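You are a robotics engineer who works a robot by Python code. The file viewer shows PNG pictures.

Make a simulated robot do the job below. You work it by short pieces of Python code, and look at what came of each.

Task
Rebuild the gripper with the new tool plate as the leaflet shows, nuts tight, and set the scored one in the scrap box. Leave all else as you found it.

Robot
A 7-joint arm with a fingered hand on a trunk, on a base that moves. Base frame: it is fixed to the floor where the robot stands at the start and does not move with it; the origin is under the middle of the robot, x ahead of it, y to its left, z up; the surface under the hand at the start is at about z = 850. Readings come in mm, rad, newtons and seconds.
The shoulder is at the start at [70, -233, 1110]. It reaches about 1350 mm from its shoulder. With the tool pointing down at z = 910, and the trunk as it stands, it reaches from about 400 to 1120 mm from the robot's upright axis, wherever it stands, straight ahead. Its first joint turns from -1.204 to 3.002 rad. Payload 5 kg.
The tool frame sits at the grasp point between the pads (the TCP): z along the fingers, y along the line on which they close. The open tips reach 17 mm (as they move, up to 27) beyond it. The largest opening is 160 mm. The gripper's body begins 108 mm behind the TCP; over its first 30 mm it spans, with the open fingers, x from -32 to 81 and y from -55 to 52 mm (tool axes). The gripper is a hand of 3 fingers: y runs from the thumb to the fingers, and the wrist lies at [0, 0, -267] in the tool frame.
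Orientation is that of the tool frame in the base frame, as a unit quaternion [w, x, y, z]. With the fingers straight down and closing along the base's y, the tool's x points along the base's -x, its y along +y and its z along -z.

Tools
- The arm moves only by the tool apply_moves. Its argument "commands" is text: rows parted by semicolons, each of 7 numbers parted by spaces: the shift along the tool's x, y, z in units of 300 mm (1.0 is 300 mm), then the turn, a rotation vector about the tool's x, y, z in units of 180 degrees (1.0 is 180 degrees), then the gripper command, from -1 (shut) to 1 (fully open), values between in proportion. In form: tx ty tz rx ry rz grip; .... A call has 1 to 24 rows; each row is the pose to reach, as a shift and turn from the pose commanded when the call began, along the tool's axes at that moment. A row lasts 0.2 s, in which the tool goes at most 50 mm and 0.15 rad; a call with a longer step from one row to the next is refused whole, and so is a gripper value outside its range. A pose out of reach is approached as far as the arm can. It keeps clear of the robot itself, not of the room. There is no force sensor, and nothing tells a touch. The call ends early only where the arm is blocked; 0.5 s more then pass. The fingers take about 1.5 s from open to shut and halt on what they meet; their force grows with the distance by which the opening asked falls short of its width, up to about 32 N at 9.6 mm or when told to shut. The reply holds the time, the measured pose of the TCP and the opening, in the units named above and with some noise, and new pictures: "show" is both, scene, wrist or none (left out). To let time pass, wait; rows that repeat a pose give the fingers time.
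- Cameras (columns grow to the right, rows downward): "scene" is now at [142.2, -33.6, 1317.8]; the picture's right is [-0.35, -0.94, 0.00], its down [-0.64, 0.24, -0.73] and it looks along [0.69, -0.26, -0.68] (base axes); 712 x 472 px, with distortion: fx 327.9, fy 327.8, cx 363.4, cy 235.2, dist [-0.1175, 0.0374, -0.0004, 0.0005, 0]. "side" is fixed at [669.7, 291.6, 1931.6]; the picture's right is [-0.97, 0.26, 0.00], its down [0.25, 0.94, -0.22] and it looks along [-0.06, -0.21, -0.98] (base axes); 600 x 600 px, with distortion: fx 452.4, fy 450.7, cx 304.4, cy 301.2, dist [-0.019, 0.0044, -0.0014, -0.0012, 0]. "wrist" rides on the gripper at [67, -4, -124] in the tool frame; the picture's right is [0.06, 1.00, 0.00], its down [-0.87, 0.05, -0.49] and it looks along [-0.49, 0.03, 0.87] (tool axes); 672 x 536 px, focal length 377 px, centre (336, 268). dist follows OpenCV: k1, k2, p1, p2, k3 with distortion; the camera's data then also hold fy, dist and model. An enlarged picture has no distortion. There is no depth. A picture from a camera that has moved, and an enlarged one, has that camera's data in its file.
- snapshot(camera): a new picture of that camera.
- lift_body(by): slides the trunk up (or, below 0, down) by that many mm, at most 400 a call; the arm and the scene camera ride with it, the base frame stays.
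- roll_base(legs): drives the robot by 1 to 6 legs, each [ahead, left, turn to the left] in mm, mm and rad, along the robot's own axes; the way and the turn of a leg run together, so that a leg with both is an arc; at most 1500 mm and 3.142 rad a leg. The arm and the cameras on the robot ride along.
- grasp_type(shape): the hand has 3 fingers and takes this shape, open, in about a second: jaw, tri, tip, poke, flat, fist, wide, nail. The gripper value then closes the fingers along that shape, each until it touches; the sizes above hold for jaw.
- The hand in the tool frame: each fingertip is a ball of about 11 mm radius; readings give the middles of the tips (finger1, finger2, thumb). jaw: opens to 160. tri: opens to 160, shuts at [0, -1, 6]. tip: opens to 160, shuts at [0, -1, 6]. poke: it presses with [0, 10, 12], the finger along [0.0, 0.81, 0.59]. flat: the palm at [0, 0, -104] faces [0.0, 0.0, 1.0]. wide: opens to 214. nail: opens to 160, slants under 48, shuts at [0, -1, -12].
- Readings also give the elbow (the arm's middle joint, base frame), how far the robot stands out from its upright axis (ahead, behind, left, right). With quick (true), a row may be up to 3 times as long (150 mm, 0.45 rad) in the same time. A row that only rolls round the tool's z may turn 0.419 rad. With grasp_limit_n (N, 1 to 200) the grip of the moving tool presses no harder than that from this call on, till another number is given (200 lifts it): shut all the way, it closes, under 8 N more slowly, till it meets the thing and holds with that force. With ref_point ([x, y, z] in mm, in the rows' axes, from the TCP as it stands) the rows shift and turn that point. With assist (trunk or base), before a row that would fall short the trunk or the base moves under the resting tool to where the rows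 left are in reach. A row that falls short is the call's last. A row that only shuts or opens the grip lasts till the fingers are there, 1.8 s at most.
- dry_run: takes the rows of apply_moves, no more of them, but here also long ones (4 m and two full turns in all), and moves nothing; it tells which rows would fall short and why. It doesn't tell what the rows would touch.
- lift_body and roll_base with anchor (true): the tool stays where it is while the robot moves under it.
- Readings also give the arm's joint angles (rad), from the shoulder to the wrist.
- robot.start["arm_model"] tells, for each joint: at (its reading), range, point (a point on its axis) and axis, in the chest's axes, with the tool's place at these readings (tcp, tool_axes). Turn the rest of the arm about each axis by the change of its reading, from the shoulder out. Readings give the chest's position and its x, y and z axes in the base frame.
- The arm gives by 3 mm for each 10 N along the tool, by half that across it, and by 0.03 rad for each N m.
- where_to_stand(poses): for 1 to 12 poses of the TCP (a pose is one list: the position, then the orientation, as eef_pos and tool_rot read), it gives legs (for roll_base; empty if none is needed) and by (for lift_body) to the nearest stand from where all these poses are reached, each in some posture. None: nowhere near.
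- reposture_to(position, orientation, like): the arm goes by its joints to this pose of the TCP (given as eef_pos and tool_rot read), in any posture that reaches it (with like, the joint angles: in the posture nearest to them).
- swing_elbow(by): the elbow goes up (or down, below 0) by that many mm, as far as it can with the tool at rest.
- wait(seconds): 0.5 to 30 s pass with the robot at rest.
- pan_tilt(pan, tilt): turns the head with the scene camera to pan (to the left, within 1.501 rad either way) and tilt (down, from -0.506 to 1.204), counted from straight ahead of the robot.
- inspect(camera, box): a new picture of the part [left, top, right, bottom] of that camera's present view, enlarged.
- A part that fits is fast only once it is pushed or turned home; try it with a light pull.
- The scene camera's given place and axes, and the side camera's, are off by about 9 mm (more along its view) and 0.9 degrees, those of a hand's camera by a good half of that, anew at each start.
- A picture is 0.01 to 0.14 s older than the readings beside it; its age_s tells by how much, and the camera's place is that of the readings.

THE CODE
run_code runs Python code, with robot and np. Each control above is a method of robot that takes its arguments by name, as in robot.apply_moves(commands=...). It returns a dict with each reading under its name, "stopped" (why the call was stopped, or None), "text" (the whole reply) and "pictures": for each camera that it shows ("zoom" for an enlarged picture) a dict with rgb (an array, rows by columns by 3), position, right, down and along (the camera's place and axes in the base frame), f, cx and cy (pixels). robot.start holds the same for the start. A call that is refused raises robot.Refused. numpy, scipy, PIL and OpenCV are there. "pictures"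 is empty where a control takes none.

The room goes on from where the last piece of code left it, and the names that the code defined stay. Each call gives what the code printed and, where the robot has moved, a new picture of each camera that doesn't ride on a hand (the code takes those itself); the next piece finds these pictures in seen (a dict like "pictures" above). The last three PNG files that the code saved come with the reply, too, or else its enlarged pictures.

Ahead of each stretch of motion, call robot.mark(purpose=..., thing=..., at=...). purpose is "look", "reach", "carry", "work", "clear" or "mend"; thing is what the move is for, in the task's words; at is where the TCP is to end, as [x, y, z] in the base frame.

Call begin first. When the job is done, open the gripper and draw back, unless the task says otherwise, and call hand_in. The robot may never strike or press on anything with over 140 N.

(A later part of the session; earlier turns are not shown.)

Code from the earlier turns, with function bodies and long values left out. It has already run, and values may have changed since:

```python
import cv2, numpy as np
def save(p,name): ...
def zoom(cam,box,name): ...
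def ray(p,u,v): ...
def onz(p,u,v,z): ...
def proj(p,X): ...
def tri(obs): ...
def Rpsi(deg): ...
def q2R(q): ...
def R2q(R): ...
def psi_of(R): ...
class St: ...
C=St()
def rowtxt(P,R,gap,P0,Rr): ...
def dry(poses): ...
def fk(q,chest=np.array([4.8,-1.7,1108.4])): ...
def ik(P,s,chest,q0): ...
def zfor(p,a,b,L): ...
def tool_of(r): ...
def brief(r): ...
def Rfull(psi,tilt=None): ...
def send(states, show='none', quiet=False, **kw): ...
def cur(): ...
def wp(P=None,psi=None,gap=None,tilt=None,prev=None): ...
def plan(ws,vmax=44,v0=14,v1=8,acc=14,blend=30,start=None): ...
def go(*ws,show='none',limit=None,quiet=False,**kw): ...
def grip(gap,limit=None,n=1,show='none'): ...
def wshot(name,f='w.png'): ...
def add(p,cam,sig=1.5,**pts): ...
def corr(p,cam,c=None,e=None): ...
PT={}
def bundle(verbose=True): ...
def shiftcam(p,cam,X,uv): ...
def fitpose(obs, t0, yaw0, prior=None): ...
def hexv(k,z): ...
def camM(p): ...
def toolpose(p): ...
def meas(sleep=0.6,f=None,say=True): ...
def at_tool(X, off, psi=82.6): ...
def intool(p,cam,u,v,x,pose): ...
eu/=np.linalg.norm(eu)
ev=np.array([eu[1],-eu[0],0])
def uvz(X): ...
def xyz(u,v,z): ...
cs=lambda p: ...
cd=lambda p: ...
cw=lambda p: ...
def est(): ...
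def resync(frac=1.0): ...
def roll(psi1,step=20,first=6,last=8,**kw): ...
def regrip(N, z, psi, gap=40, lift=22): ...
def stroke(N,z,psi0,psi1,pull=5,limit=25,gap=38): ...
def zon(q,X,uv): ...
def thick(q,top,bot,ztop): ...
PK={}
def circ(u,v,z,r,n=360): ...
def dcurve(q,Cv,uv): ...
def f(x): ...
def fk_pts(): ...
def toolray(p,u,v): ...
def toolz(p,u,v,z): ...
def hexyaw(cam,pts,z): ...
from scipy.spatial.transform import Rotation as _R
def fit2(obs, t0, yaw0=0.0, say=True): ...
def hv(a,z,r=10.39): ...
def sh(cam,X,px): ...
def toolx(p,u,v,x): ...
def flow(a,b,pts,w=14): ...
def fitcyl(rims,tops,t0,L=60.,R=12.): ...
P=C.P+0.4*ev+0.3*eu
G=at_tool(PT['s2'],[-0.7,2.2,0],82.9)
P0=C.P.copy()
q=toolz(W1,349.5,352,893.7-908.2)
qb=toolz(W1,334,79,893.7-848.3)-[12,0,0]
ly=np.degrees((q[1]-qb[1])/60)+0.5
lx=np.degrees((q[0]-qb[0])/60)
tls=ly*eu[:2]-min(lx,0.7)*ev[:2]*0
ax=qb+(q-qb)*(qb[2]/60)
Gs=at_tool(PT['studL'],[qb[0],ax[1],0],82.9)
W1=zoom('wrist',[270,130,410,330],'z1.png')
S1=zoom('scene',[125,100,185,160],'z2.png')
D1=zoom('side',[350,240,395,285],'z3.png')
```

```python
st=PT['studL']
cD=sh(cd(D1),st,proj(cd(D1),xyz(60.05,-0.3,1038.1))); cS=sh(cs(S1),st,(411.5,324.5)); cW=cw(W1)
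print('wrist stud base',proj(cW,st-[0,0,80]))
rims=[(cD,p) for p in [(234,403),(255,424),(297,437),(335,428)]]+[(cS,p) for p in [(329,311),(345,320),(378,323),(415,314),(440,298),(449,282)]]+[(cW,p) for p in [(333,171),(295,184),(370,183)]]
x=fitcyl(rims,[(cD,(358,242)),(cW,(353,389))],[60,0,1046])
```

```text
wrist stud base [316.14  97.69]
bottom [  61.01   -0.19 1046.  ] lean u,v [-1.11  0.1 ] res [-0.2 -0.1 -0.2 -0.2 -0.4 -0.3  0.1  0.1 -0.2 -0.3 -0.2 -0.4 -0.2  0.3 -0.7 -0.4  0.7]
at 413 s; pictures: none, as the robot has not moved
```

```python
tls=tls-1.1*ev[:2]
P=C.P-0.2*eu+0.2*ev
go(dict(P=P+[0,0,-3],psi=82.9,tilt=tls),dict(P=P+[0,0,-26],psi=82.9,tilt=tls),v0=3,v1=5,vmax=5,acc=2,blend=2)
e=C.last['eef_pos'][2]-C.P[2]
W2=zoom('wrist',[270,130,410,330],'z1.png')
fl=flow(W1,W2,[(353,389),(333,173)],22); print(e,fl)
if e<2.5 and max(abs(fl[0][0]),abs(fl[0][1]))<9:
    P=C.P.copy(); P[2]=1002.8
    go(dict(P=P,psi=82.9,tilt=tls),v0=6,v1=3,vmax=10,acc=3)
r=meas(0.3)
W1=zoom('wrist',[270,130,410,330],'z1.png')
S1=zoom('scene',[135,130,215,210],'z2.png')
```

```text
t 415.3 P [ 461.6   67.6 1065.3] err [0.06 0.38 1.3 ] psi 83.17 tilt [-0.5   2.46] gap 11.7 tips [[14.2, 20.5, 6.0], [-15.5, 15.5, 5.9], [0.4, -14.4, 4.2]] q [2.363, 0.063, -1.904, 1.721, -1.171, 0.78, 0.223] stopped None
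1.2999999999999545 [(-9, 0, 0.33), (-1, 4, 0.65)]
meas [ 461.82   67.54 1064.38] err [0.28 0.32 0.38] psi 83.23 tilt [-0.4   2.61]
at 415 s; pictures: scene, side, z1.png, z2.png
```

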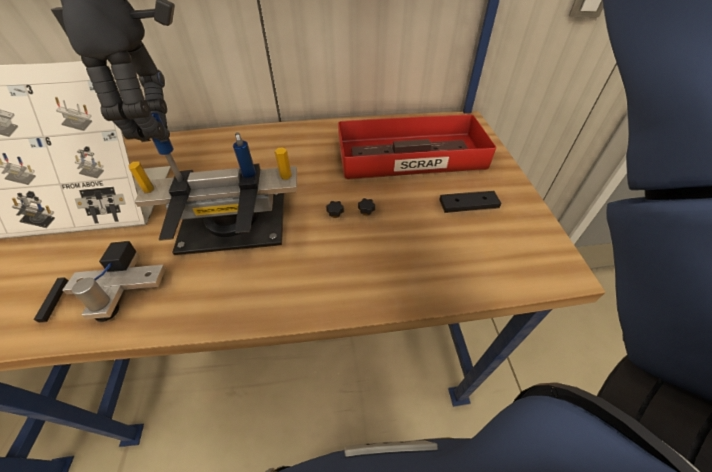

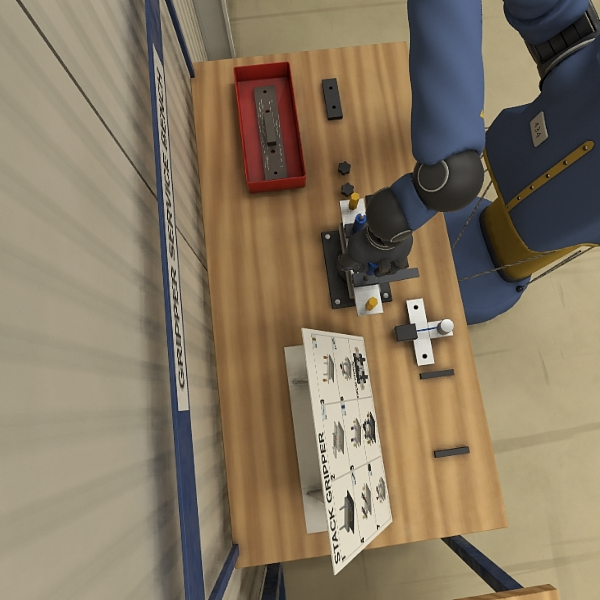

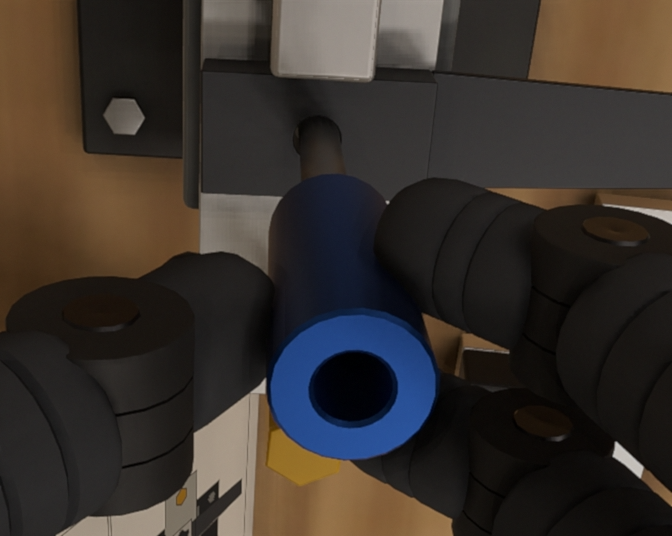

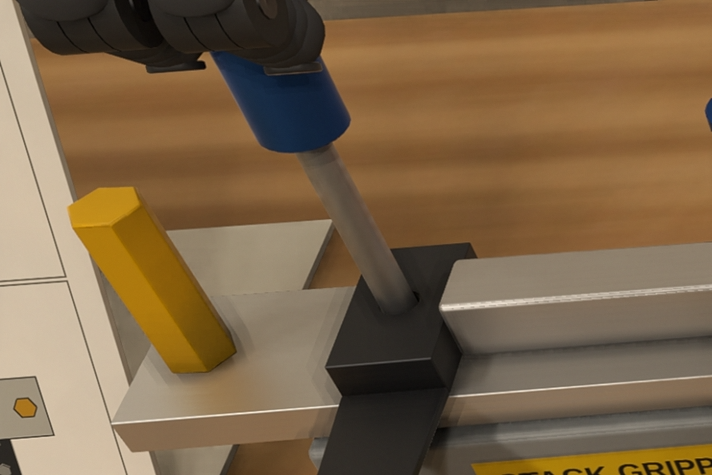

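```python
P=C.P+0.9*eu; P[2]=1002.8
go(dict(P=P,psi=82.9,tilt=tls),v0=6,v1=3,vmax=10,acc=3)
r=meas(0.3)
W1=zoom('wrist',[270,130,410,330],'z1.png')
S1=zoom('scene',[135,130,215,210],'z2.png')
S2=zoom('scene',[30,225,180,335],'z3.png')
print(PK['bridge'])
```

```text
t 417.1 P [ 461.2   69.1 1002.7] err [-0.45  0.99 -0.1 ] psi 83.16 tilt [-0.89  2.73] gap 12.2 tips [[14.8, 19.0, 5.9], [-15.5, 15.5, 5.9], [0.4, -14.4, 4.2]] q [2.297, 0.051, -1.927, 1.763, -1.126, 0.696, 0.276] stopped None
meas [ 460.81   67.92 1004.31] err [-0.85 -0.19  1.51] psi 83.14 tilt [-0.82  2.93]
(array([348.74, 205.32, 890.35]), 82.9, array([347.7 , 206.69, 888.3 ]), array([0.88, 7.05]))
at 417 s; pictures: scene, side, z1.png, z2.png, z3.png
```

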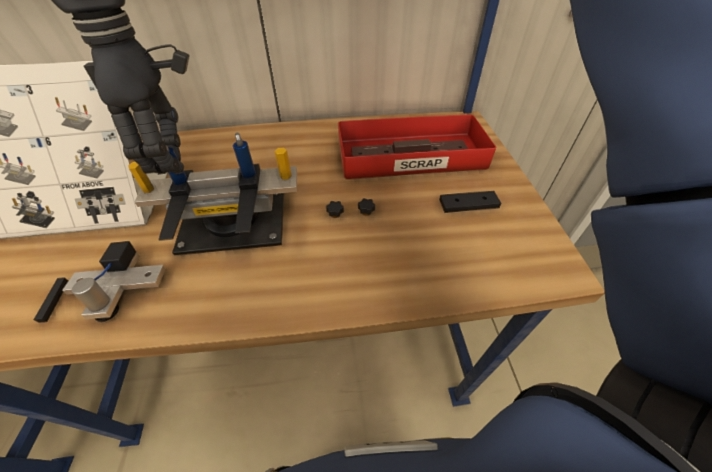

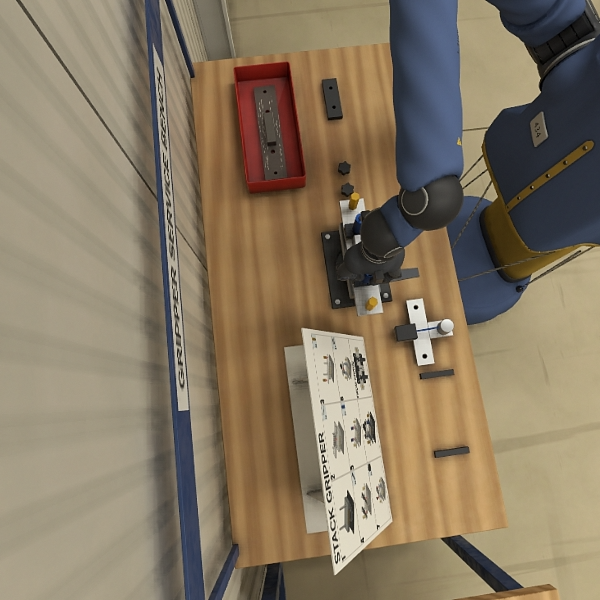

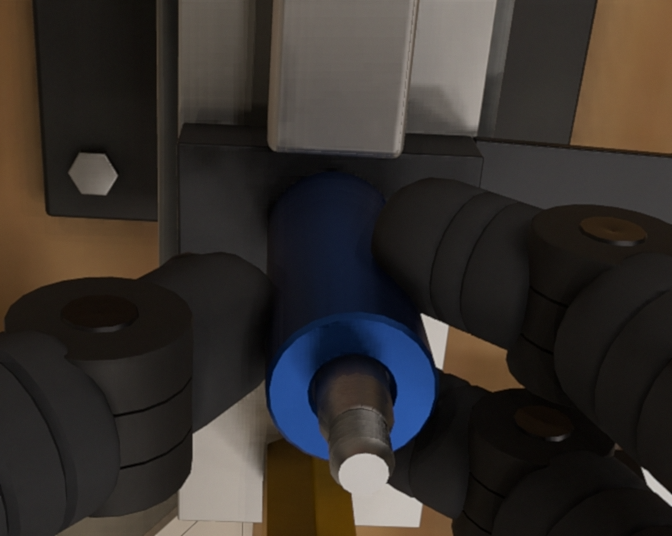

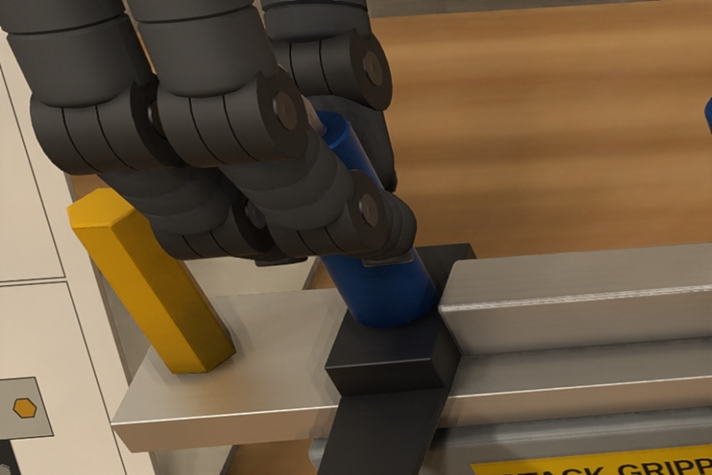

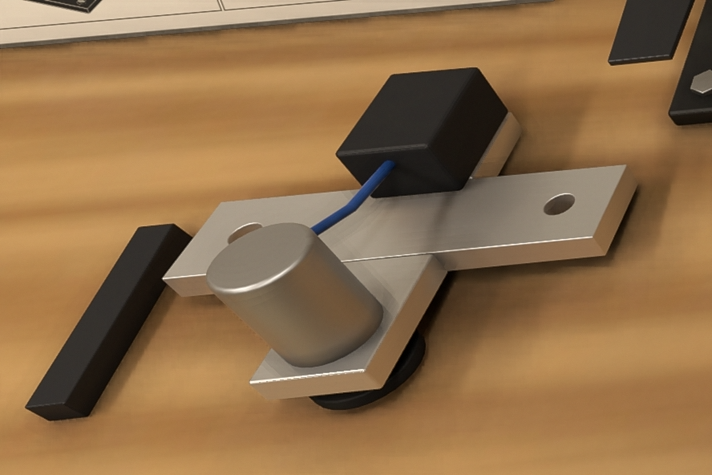

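```python
D2=zoom('side',[385,290,465,370],'z1.png')
Pb=PK['bridge'][0]; Rb=_R.from_rotvec(np.radians(np.r_[PK['bridge'][3],0])).as_matrix()@Rpsi(82.9)
for s in (1,-1):
    X=Pb+Rb@np.array([60*s-0.6,-0.7,23.2]); print(uvz(X),proj(cd(D2),X),proj(cs(S2),X))
```

```text
[ 124.4  -125.98  867.24] [230.89 128.16] [559.06 202.9 ]
[ 244.4  -125.99  867.24] [300.28 495.3 ] [243.4  234.61]
at 417 s; pictures: z1.png
```

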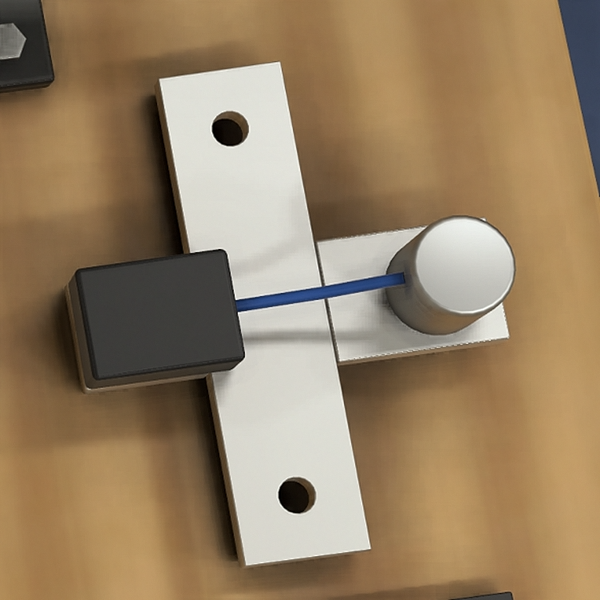

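```python
robot.mark(purpose="clear",thing="second blue spacer",at=list(C.P+[0,0,68]))
grip(42)
tb=PK['bridge'][3]; Gb=Pb+0.6*ev; Gb[2]=890.0
robot.mark(purpose="reach",thing="bridge",at=list(Gb))
P0=C.P.copy(); zb=Rb[:,2]
go(dict(P=P0+[0,0,70],psi=82.9,gap=44,tilt=[0,0]),dict(P=xyz(150,-85,1065),psi=82.7,gap=110,tilt=tb*.5),dict(P=Gb-100*zb,psi=82.5,gap=146,tilt=tb),dict(P=Gb-50*zb,psi=82.5,gap=146,tilt=tb),v0=8,v1=8,acc=8,vmax=30,blend=14)
print(C.last['finger_gap'])
if C.last['finger_gap']>141:
    go(dict(P=Gb,psi=82.5,gap=146,tilt=tb),v0=8,v1=4,vmax=12,acc=4)
r=meas(0.3,f='w.png')
S2=zoom('scene',[20,195,190,335],'z3.png')
```

```text
t 418.3 P [ 461.4   69.3 1002.3] err [-0.25  1.19 -0.5 ] psi 83.16 tilt [-0.89  2.73] gap 41.9 tips [[14.8, 32.2, 5.2], [-14.6, 31.1, 6.5], [-0.5, -32.8, 4.6]] q [2.295, 0.052, -1.925, 1.766, -1.126, 0.695, 0.276] stopped None
t 421.6 P [352.5 204.3 938.6] err [-2.97 -0.18 -1.02] psi 82.76 tilt [0.7  7.18] gap 145.5 tips [[15.4, 84.3, 6.7], [-14.4, 84.2, 6.1], [0.0, -85.3, 4.5]] q [2.185, -0.138, -1.806, 1.745, -1.066, 0.649, 0.525] stopped None
145.5
t 423.2 P [347.6 207.7 888.2] err [-1.74  2.46 -1.8 ] psi 82.76 tilt [0.71 7.35] gap 145.6 tips [[15.4, 84.3, 6.7], [-14.4, 84.2, 6.1], [0.0, -85.3, 4.5]] q [2.121, -0.155, -1.833, 1.766, -1.047, 0.572, 0.548] stopped None
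meas [347.69 207.3  888.26] err [-1.65  2.06 -1.74] psi 82.81 tilt [0.85 7.34]
at 423 s; pictures: scene, side, w.png, z3.png
```

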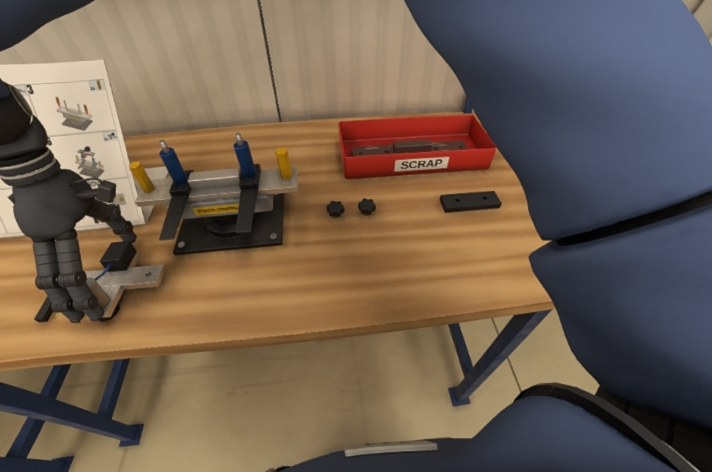

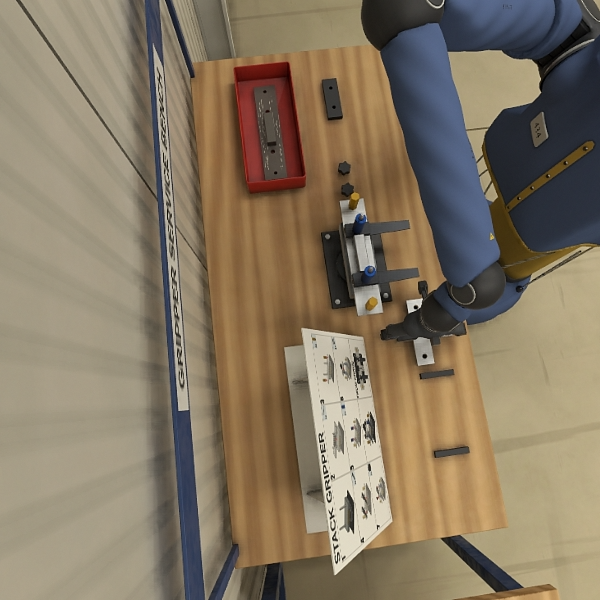

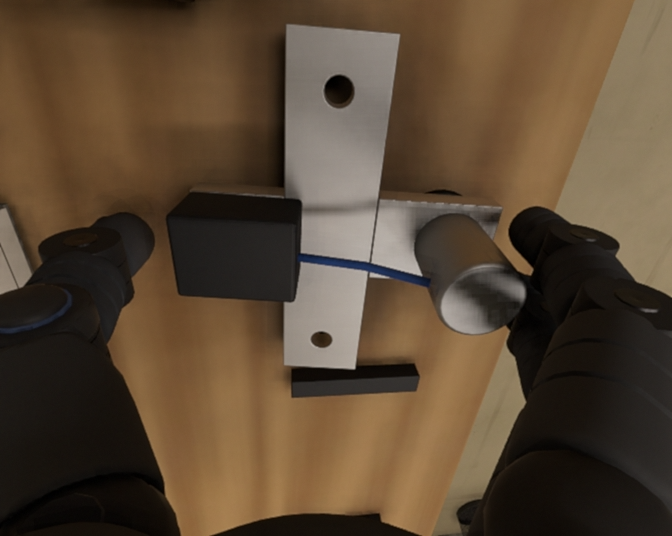

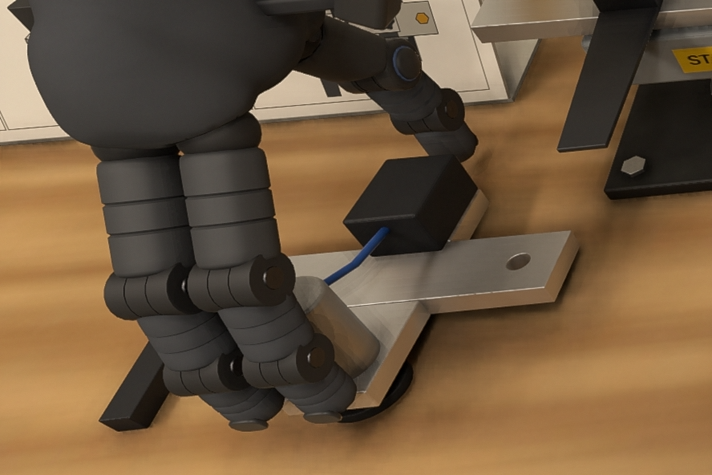

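```python
go(dict(P=C.P-0.8*eu+[0,0,1.8],psi=82.5,gap=146,tilt=tb),v0=3,v1=3,quiet=True)
grip(0,28)
r=meas(0.3,f='w.png')
WB0=C.pic
```

```text
t 425.8 P [347.5 204.5 891.9] err [-1.74  0.05  0.1 ] psi 82.93 tilt [0.76 7.1 ] gap 121.7 tips [[14.8, 71.5, 7.2], [-15.4, 73.1, 6.0], [-0.2, -69.7, 6.1]] q [2.126, -0.152, -1.829, 1.768, -1.049, 0.574, 0.546] stopped None
meas [348.78 204.79 890.74] err [-0.45  0.34 -1.06] psi 82.85 tilt [0.75 7.32]
at 426 s; pictures: scene, side, w.png
```

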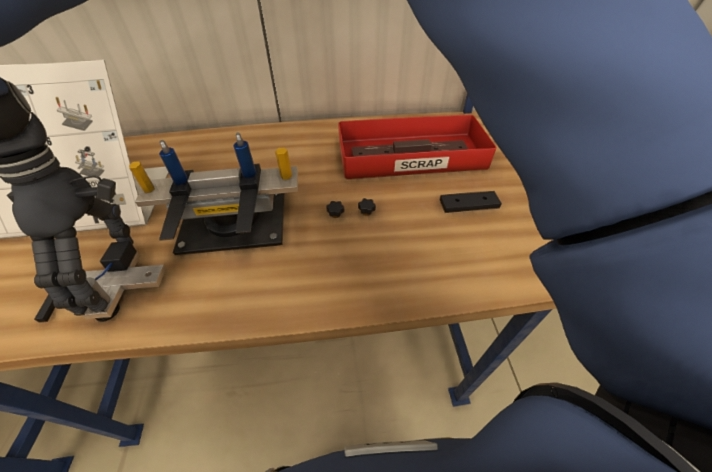

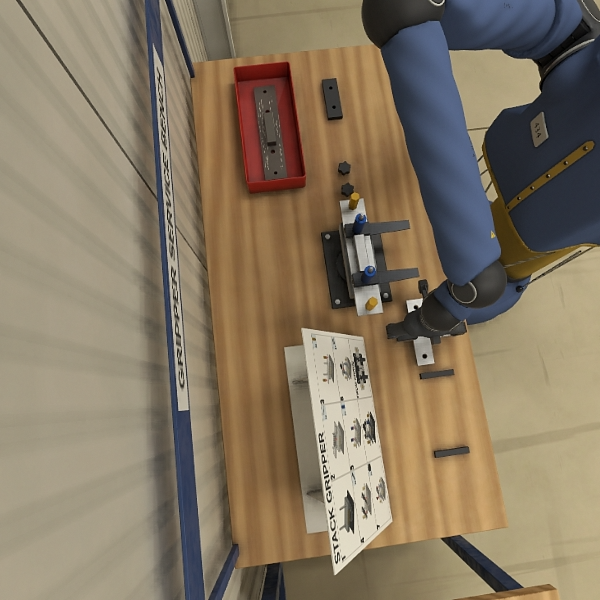

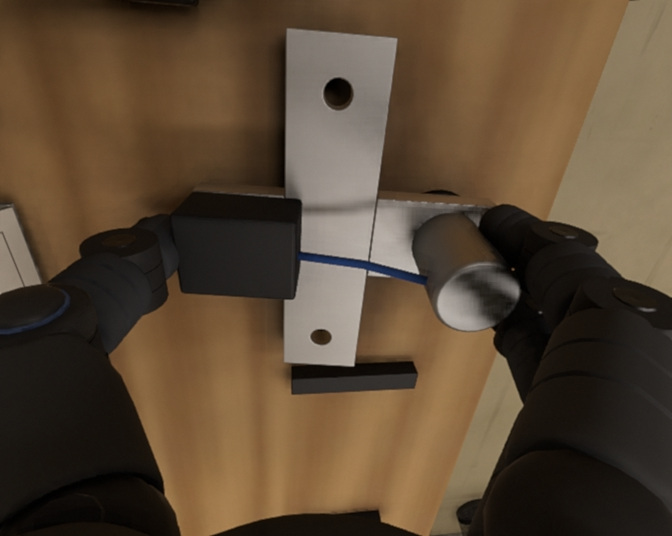

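```python
robot.mark(purpose="carry",thing="bridge",at=list(xyz(0,0,1054)))
P0=C.P.copy()
go(dict(P=P0+[0,0,40],psi=82.6,tilt=tb*0.8),v0=4,v1=14,vmax=14,acc=4)
print(C.last['finger_gap'])
if C.last['finger_gap']>115:
    go(dict(P=xyz(175,-120,1040),psi=82.8,tilt=tb*0.2),dict(P=xyz(110,-75,1100),psi=82.9,tilt=[0,0]),dict(P=xyz(-0.5,-0.7,1100),psi=82.9,tilt=[0,0]),dict(P=xyz(-0.5,-0.7,1080),psi=82.9,tilt=[0,0]),v0=14,v1=4,vmax=28,acc=6,blend=16)
r=meas(0.5,f='w.png')
Z1=zoom('side',[353,246,393,286],'z1.png')
Z2=zoom('wrist',[300,62,380,126],'z2.png')
```

```text
t 427.2 P [347.3 206.5 931.5] err [-1.94  2.05 -0.3 ] psi 83.01 tilt [0.5  5.49] gap 120.7 tips [[15.0, 70.3, 7.1], [-16.0, 72.4, 7.6], [-0.2, -69.7, 6.1]] q [2.183, -0.148, -1.798, 1.765, -1.073, 0.613, 0.546] stopped None
120.7
t 430.8 P [ 447.7    9.8 1080.3] err [-0.42  2.59  0.3 ] psi 83.19 tilt [-0.33 -0.14] gap 120.9 tips [[15.0, 70.3, 7.1], [-16.0, 72.4, 7.6], [-0.2, -69.7, 6.1]] q [2.4, 0.175, -1.883, 1.847, -1.189, 0.735, 0.237] stopped None
meas [ 447.2     7.64 1080.71] err [-0.92  0.43  0.71] psi 83.03 tilt [-0.17  0.01]
at 431 s; pictures: scene, side, w.png, z1.png, z2.png
```

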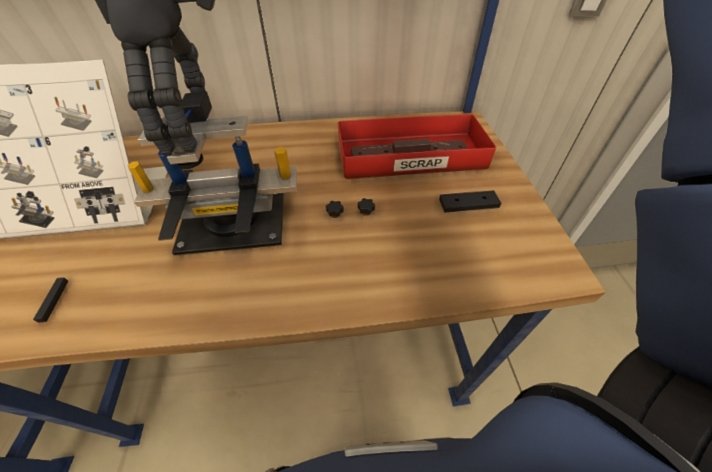

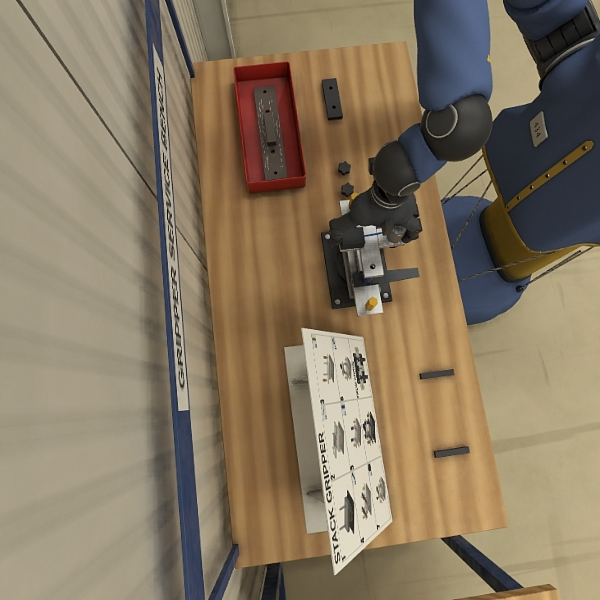

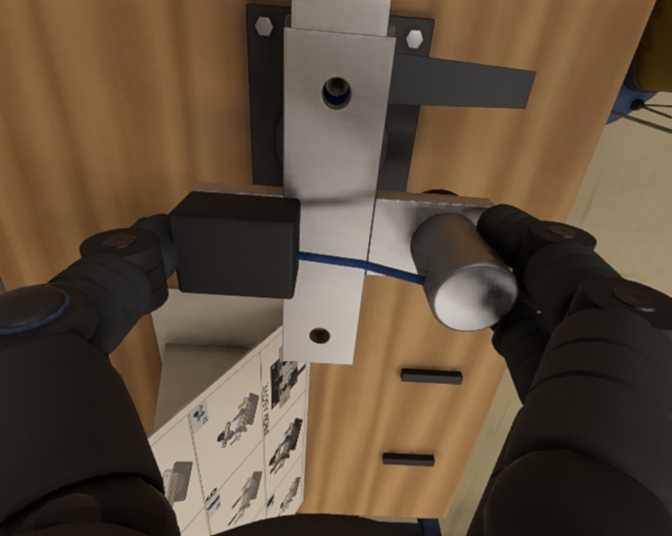

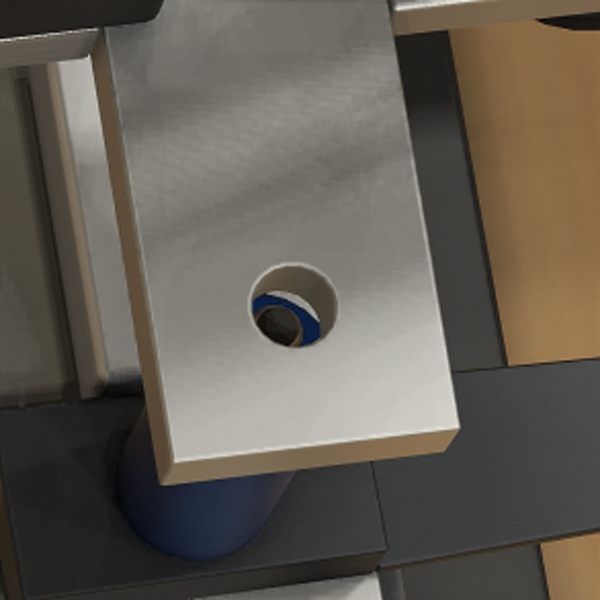

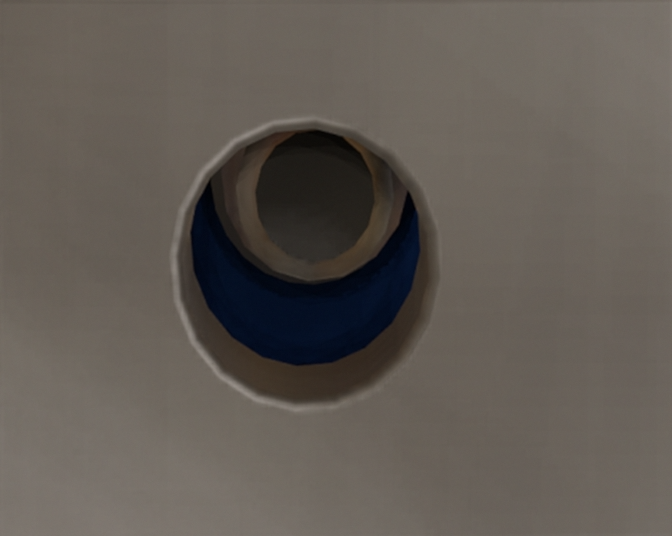

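```python
zt=1080.5-24.3
hL=onz(cd(Z1),293.5,305,zt); sL=onz(cd(Z1),277,327.5,1038.1); eL=uvz(sL)-uvz(hL)
hR=onz(cw(Z2),306,264,zt); sR=onz(cw(Z2),315,195,1038.1); eR=uvz(sR)-uvz(hR)
print(eL,eR)
m=(eL+eR)/2; dpsi=-np.degrees((eL[1]-eR[1])/120); print(m,dpsi)
P=C.P+m[0]*0.85*eu+m[1]*0.85*ev; ps=82.9+dpsi
go(dict(P=P+[0,0,-3],psi=ps),dict(P=P+[0,0,-11],psi=ps),v0=3,v1=4,vmax=4,acc=2,blend=2)
r=meas(0.4)
Z1=zoom('side',[353,246,393,286],'z1.png')
Z2=zoom('wrist',[300,62,380,126],'z2.png')
```

```text
[ -2.16  -0.94 -18.1 ] [ -1.56  -0.31 -18.1 ]
[ -1.86  -0.62 -18.1 ] 0.30071892937174627
t 432.0 P [ 448.3    6.6 1068.7] err [ 0.9   0.89 -0.3 ] psi 83.35 tilt [0. 0.] gap 120.9 tips [[15.0, 70.3, 7.1], [-16.0, 72.4, 7.6], [-0.2, -69.7, 6.1]] q [2.384, 0.182, -1.885, 1.864, -1.18, 0.714, 0.244] stopped None
meas [ 446.17    5.23 1067.8 ] err [-1.22 -0.48 -1.2 ] psi 83.40 tilt [0.09 0.19]
at 432 s; pictures: scene, side, z1.png, z2.png
```

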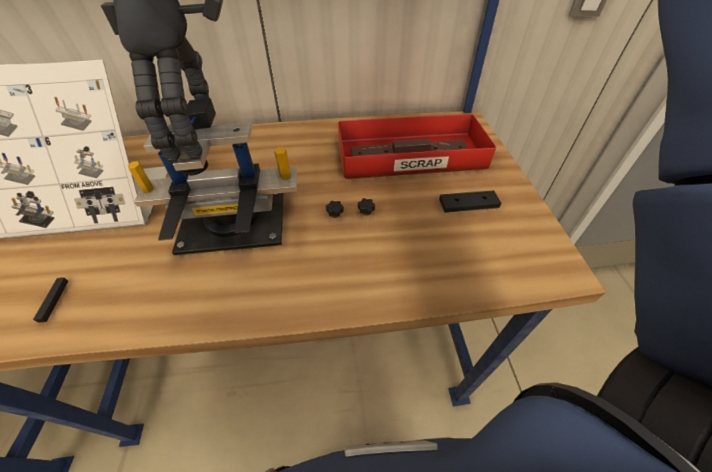

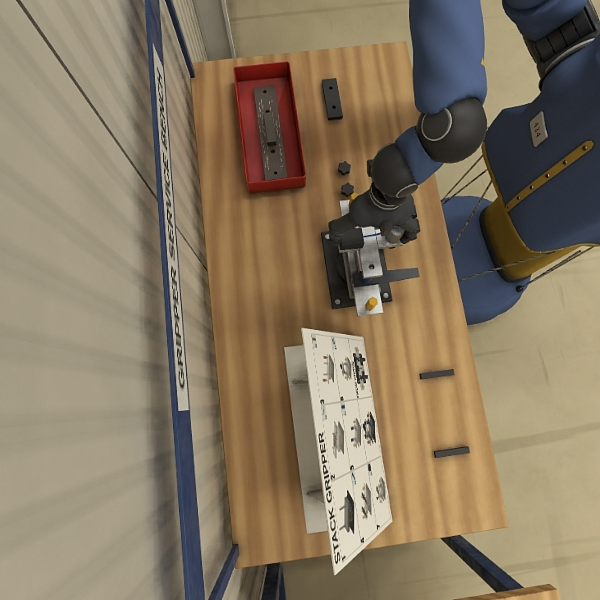

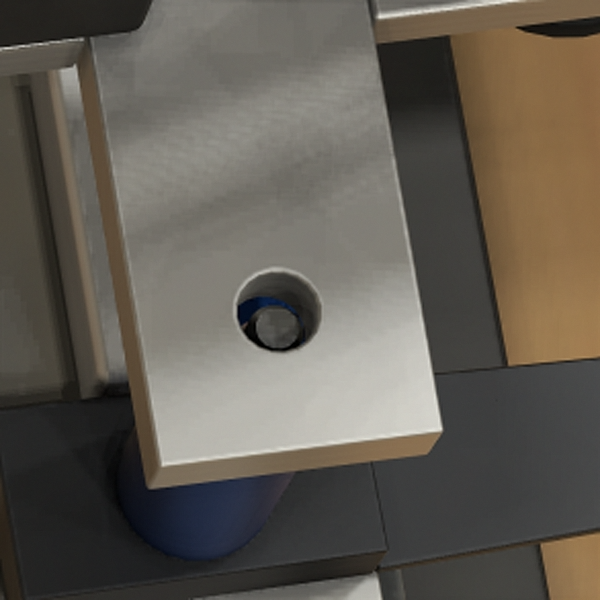

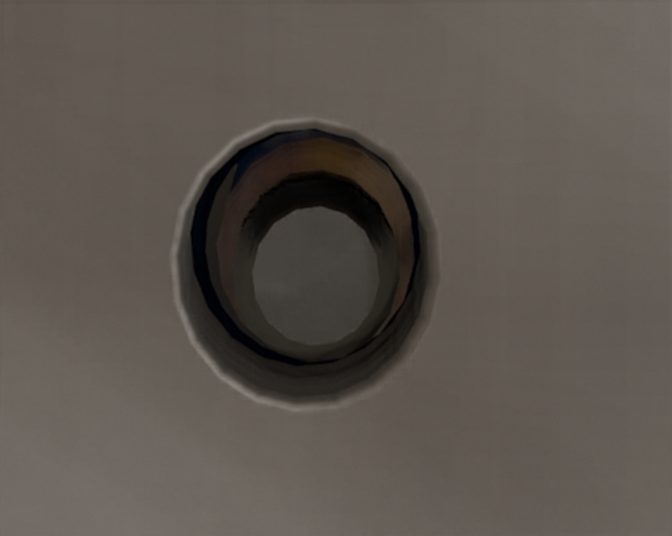

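```python
P=C.P+0.6*eu-0.5*ev; P[2]=1052.6
go(dict(P=P,psi=C.psi),v0=3,v1=3,vmax=4,acc=2)
r=meas(0.4)
Z1=zoom('side',[351,250,391,290],'z1.png')
Z2=zoom('wrist',[300,62,380,126],'z2.png')
Z3=zoom('scene',[130,100,290,220],'z3.png')
```

```text
t 433.2 P [ 446.5    6.6 1056.2] err [-0.48  0.23  3.6 ] psi 83.35 tilt [-0.09 -0.08] gap 120.8 tips [[15.0, 70.3, 7.1], [-16.0, 72.4, 7.6], [-0.2, -69.7, 6.1]] q [2.365, 0.182, -1.885, 1.876, -1.173, 0.689, 0.258] stopped None
meas [ 446.81    6.99 1055.15] err [-0.16  0.62  2.55] psi 83.25 tilt [ 0.04 -0.07]
at 433 s; pictures: scene, side, z1.png, z2.png, z3.png
```

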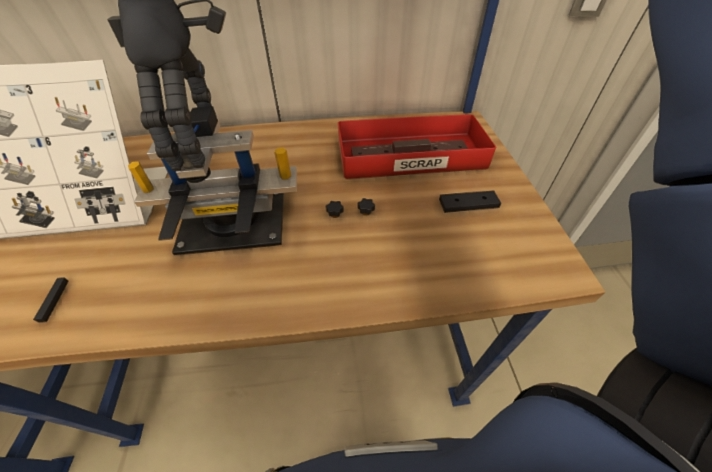

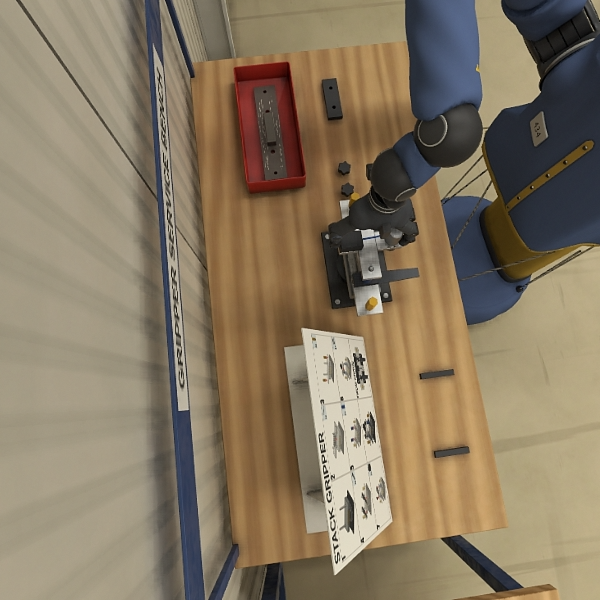

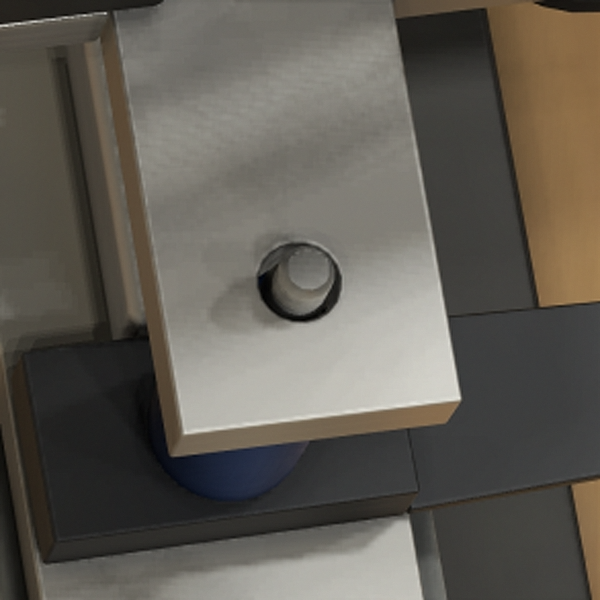

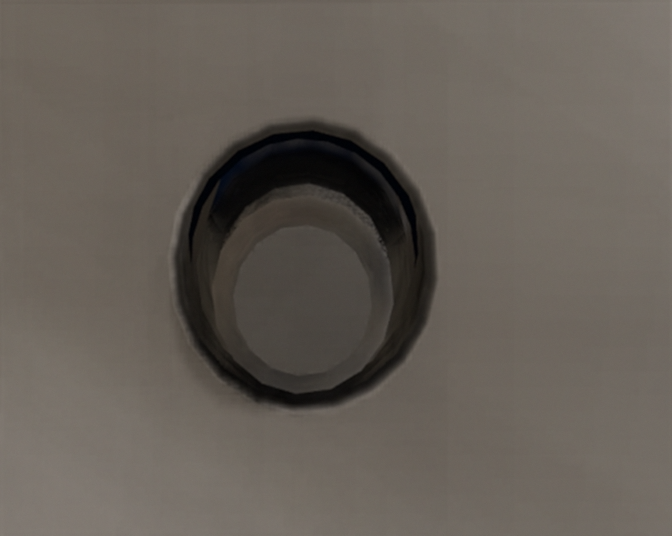

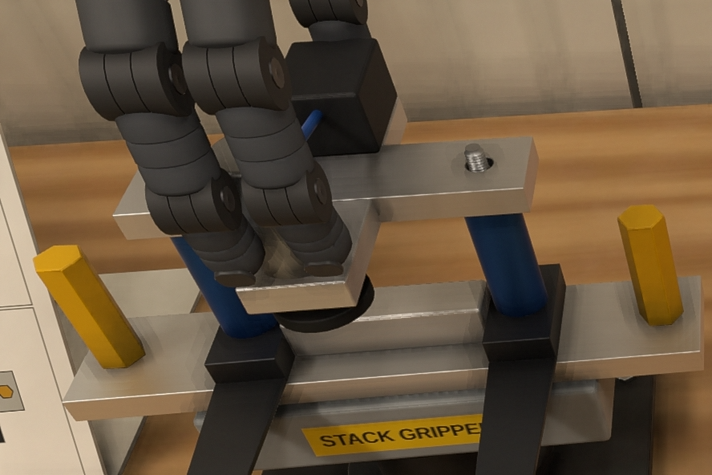

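```python
Z1=zoom('scene',[318,190,384,226],'z1.png')
Z2=zoom('side',[322,155,368,201],'z2.png')
import dis
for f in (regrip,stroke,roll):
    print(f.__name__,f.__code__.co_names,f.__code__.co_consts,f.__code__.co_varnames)
print(PK['nutR'],PK['nutL'])
```

```text
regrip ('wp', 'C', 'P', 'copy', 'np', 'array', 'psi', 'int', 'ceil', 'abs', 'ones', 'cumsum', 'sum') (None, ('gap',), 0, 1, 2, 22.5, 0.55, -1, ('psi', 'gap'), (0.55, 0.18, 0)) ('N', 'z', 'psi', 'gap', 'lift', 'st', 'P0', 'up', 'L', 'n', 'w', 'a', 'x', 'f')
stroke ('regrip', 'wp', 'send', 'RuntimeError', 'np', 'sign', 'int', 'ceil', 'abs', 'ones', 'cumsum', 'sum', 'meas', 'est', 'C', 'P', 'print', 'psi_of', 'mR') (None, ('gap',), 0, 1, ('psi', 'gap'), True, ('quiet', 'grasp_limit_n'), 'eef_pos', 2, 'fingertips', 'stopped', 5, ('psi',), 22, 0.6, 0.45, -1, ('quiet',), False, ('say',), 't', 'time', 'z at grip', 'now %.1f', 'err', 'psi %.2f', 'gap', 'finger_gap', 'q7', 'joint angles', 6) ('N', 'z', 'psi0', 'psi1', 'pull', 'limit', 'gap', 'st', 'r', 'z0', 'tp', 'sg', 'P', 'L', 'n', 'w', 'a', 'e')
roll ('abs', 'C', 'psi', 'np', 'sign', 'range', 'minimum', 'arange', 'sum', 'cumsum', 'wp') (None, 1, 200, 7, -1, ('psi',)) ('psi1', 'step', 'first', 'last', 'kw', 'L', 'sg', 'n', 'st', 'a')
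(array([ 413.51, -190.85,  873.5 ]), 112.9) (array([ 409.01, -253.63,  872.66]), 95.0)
at 433 s; pictures: z1.png, z2.png
```

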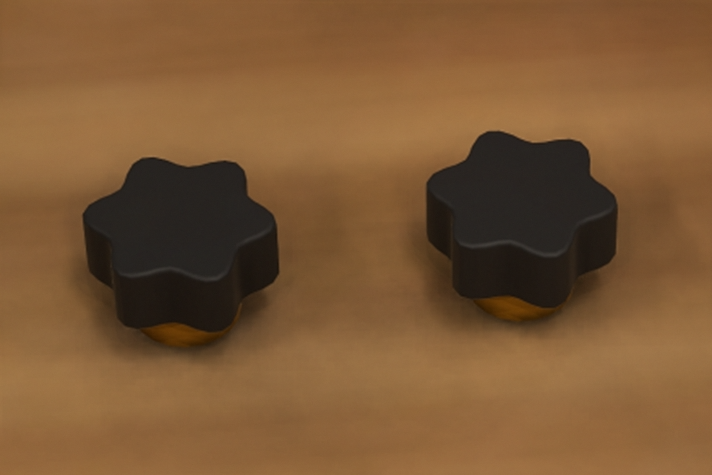

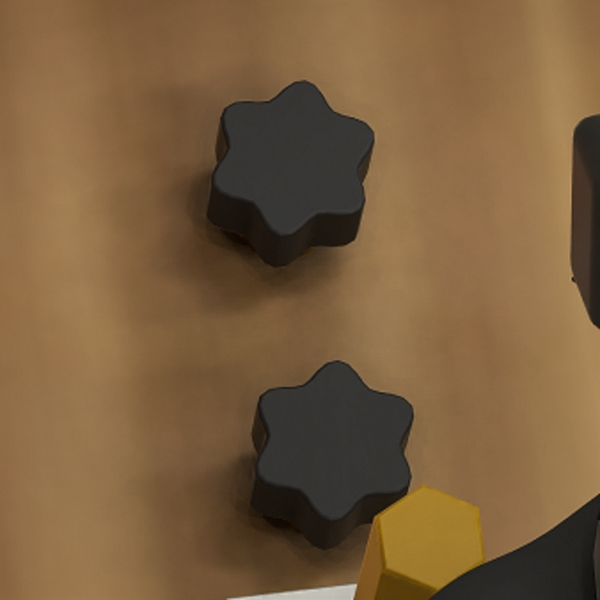

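```python
zn=848.3+22.5
print(hexyaw(cd(Z2),[(337,361),(412,402),(408,485),(332,519),(258,477),(262,396)],zn))
print(hexyaw(cd(Z2),[(303,81),(374,127),(361,207),(284,234),(213,186),(226,107)],zn))
print(hexyaw(cs(Z1),[(145,157),(236,163),(276,221),(219,280),(124,275),(83,213)],zn))
print(hexyaw(cs(Z1),[(488,131),(580,141),(616,202),(556,255),(463,246),(427,187)],zn))
```

```text
(array([-202.96,   -8.53]), np.float64(10.404602674400273), np.float64(17.122082646883552))
(array([-264.53,   -9.61]), np.float64(15.797003814382387), np.float64(17.173388018843916))
(array([-203.2 ,   -8.54]), np.float64(10.856763186186793), np.float64(17.27215868768514))
(array([-264.52,   -9.85]), np.float64(15.329495898290928), np.float64(17.210665123247487))
at 433 s; pictures: none, as the robot has not moved
```

```python
PT['n1']=xyz(-203.1,-8.5,870.8); PT['n2']=xyz(-264.5,-9.7,870.8)
robot.mark(purpose="clear",thing="bridge",at=list(C.P+[0,0,55]))
go(dict(P=C.P+[0,0,2],psi=C.psi),v0=3,v1=3,quiet=True)
grip(144)
P0=C.P.copy(); G=PT['n1'].copy()
robot.mark(purpose="reach",thing="star nut",at=[G[0],G[1],873])
go(dict(P=P0+[0,0,55],psi=83.2,gap=144),dict(P=xyz(-120,-5,1110),psi=90,gap=110),dict(P=np.r_[G[:2],1040],psi=100,gap=60),dict(P=np.r_[G[:2],960],psi=102.3,gap=46),dict(P=np.r_[G[:2],897],psi=102.3,gap=46),v0=8,v1=6,acc=8,vmax=32,blend=16)
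r=meas(0.4)
W1=zoom('wrist',[270,160,410,300],'z1.png')
S1=zoom('scene',[120,100,320,260],'z2.png')
```

```text
t 435.1 P [ 447.3    6.9 1055.1] err [0.32 0.53 0.5 ] psi 83.35 tilt [-0.09 -0.08] gap 144.0 tips [[15.1, 82.2, 6.4], [-14.8, 82.3, 6.2], [0.3, -83.8, 5.8]] q [2.368, 0.18, -1.892, 1.878, -1.164, 0.691, 0.26] stopped None
t 438.8 P [ 415.  -193.   897.2] err [-0.33 -0.13  0.2 ] psi 102.59 tilt [-0.14 -0.18] gap 47.2 tips [[13.8, 33.2, 6.6], [-14.6, 34.5, 6.2], [0.4, -35.2, 3.5]] q [2.274, 0.49, -2.089, 2.236, -1.08, 0.384, -0.11] stopped None
meas [ 414.81 -192.43  895.45] err [-0.52  0.44 -1.55] psi 102.48 tilt [-0.12 -0.03]
at 439 s; pictures: scene, side, z1.png, z2.png
```

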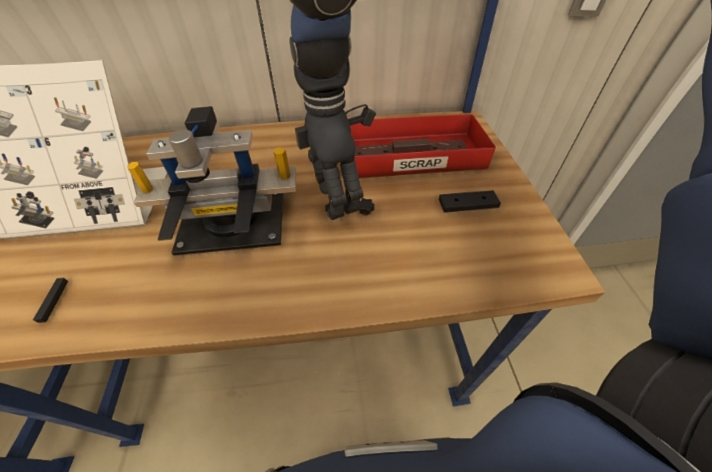

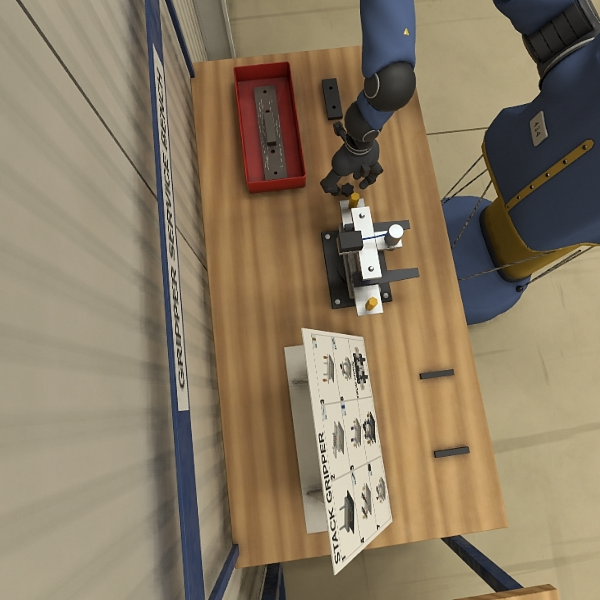

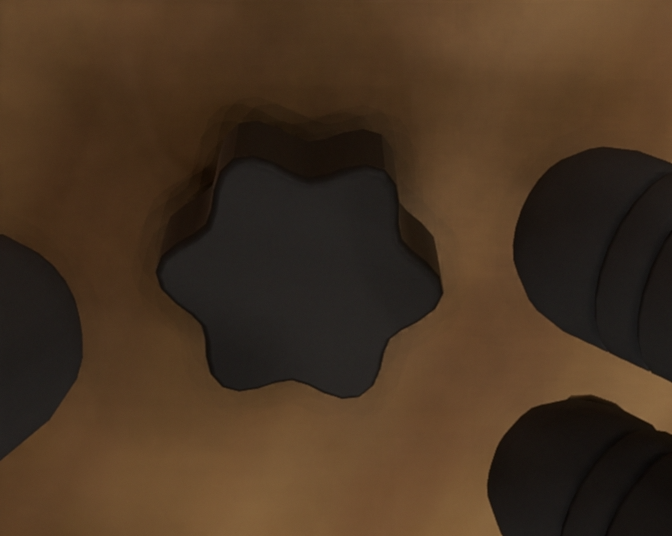

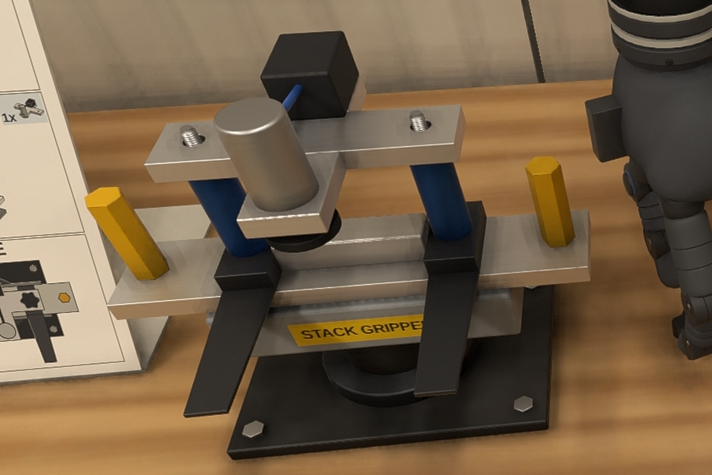

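```python
def lobes(W,pts,zt):
    T=np.array([toolz(W,a,b,zt) for a,b in pts]); c=T.mean(0); d=T-c
    a=np.degrees(np.angle(np.sum(np.exp(6j*(np.arctan2(d[:,1],d[:,0])+np.pi/2))))/6)
    print('centre',c.round(2),'lobe off',a.round(1),'r',np.linalg.norm(d,axis=1).round(1)); return c,a
c,a=lobes(W1,[(157,273),(236,158),(384,169),(443,291),(360,398),(226,389)],896.3-870.8)
d=c.copy(); d[2]=0
P=C.P+C.R@d; P[2]=872.6
go(dict(P=P,psi=102.3,gap=44),v0=7,v1=4,vmax=10,acc=4)
grip(0,25)
r=meas(0.2)
W1=zoom('wrist',[260,190,400,330],'z1.png')
```

```text
centre [ 0.3   0.24 25.5 ] lobe off 0.2 r [17.3 17.4 17.3 17.1 17.4 17.4]
t 439.9 P [ 418.2 -194.   871.4] err [ 3.05 -0.79 -1.2 ] psi 102.59 tilt [-0.14 -0.18] gap 42.6 tips [[14.8, 31.7, 6.7], [-15.5, 31.3, 6.1], [-0.2, -33.6, 5.8]] q [2.236, 0.487, -2.101, 2.238, -1.073, 0.337, -0.11] stopped None
t 441.4 P [ 418.2 -194.   871.4] err [ 3.05 -0.79 -1.2 ] psi 102.59 tilt [-0.14 -0.18] gap 24.2 tips [[15.7, 21.1, 6.4], [-15.1, 23.7, 6.1], [0.5, -21.9, 3.9]] q [2.236, 0.487, -2.101, 2.238, -1.073, 0.337, -0.11] stopped None
meas [ 416.45 -192.85  872.28] err [ 1.3   0.36 -0.32] psi 102.53 tilt [-0.13  0.06]
at 441 s; pictures: scene, side, z1.png
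```

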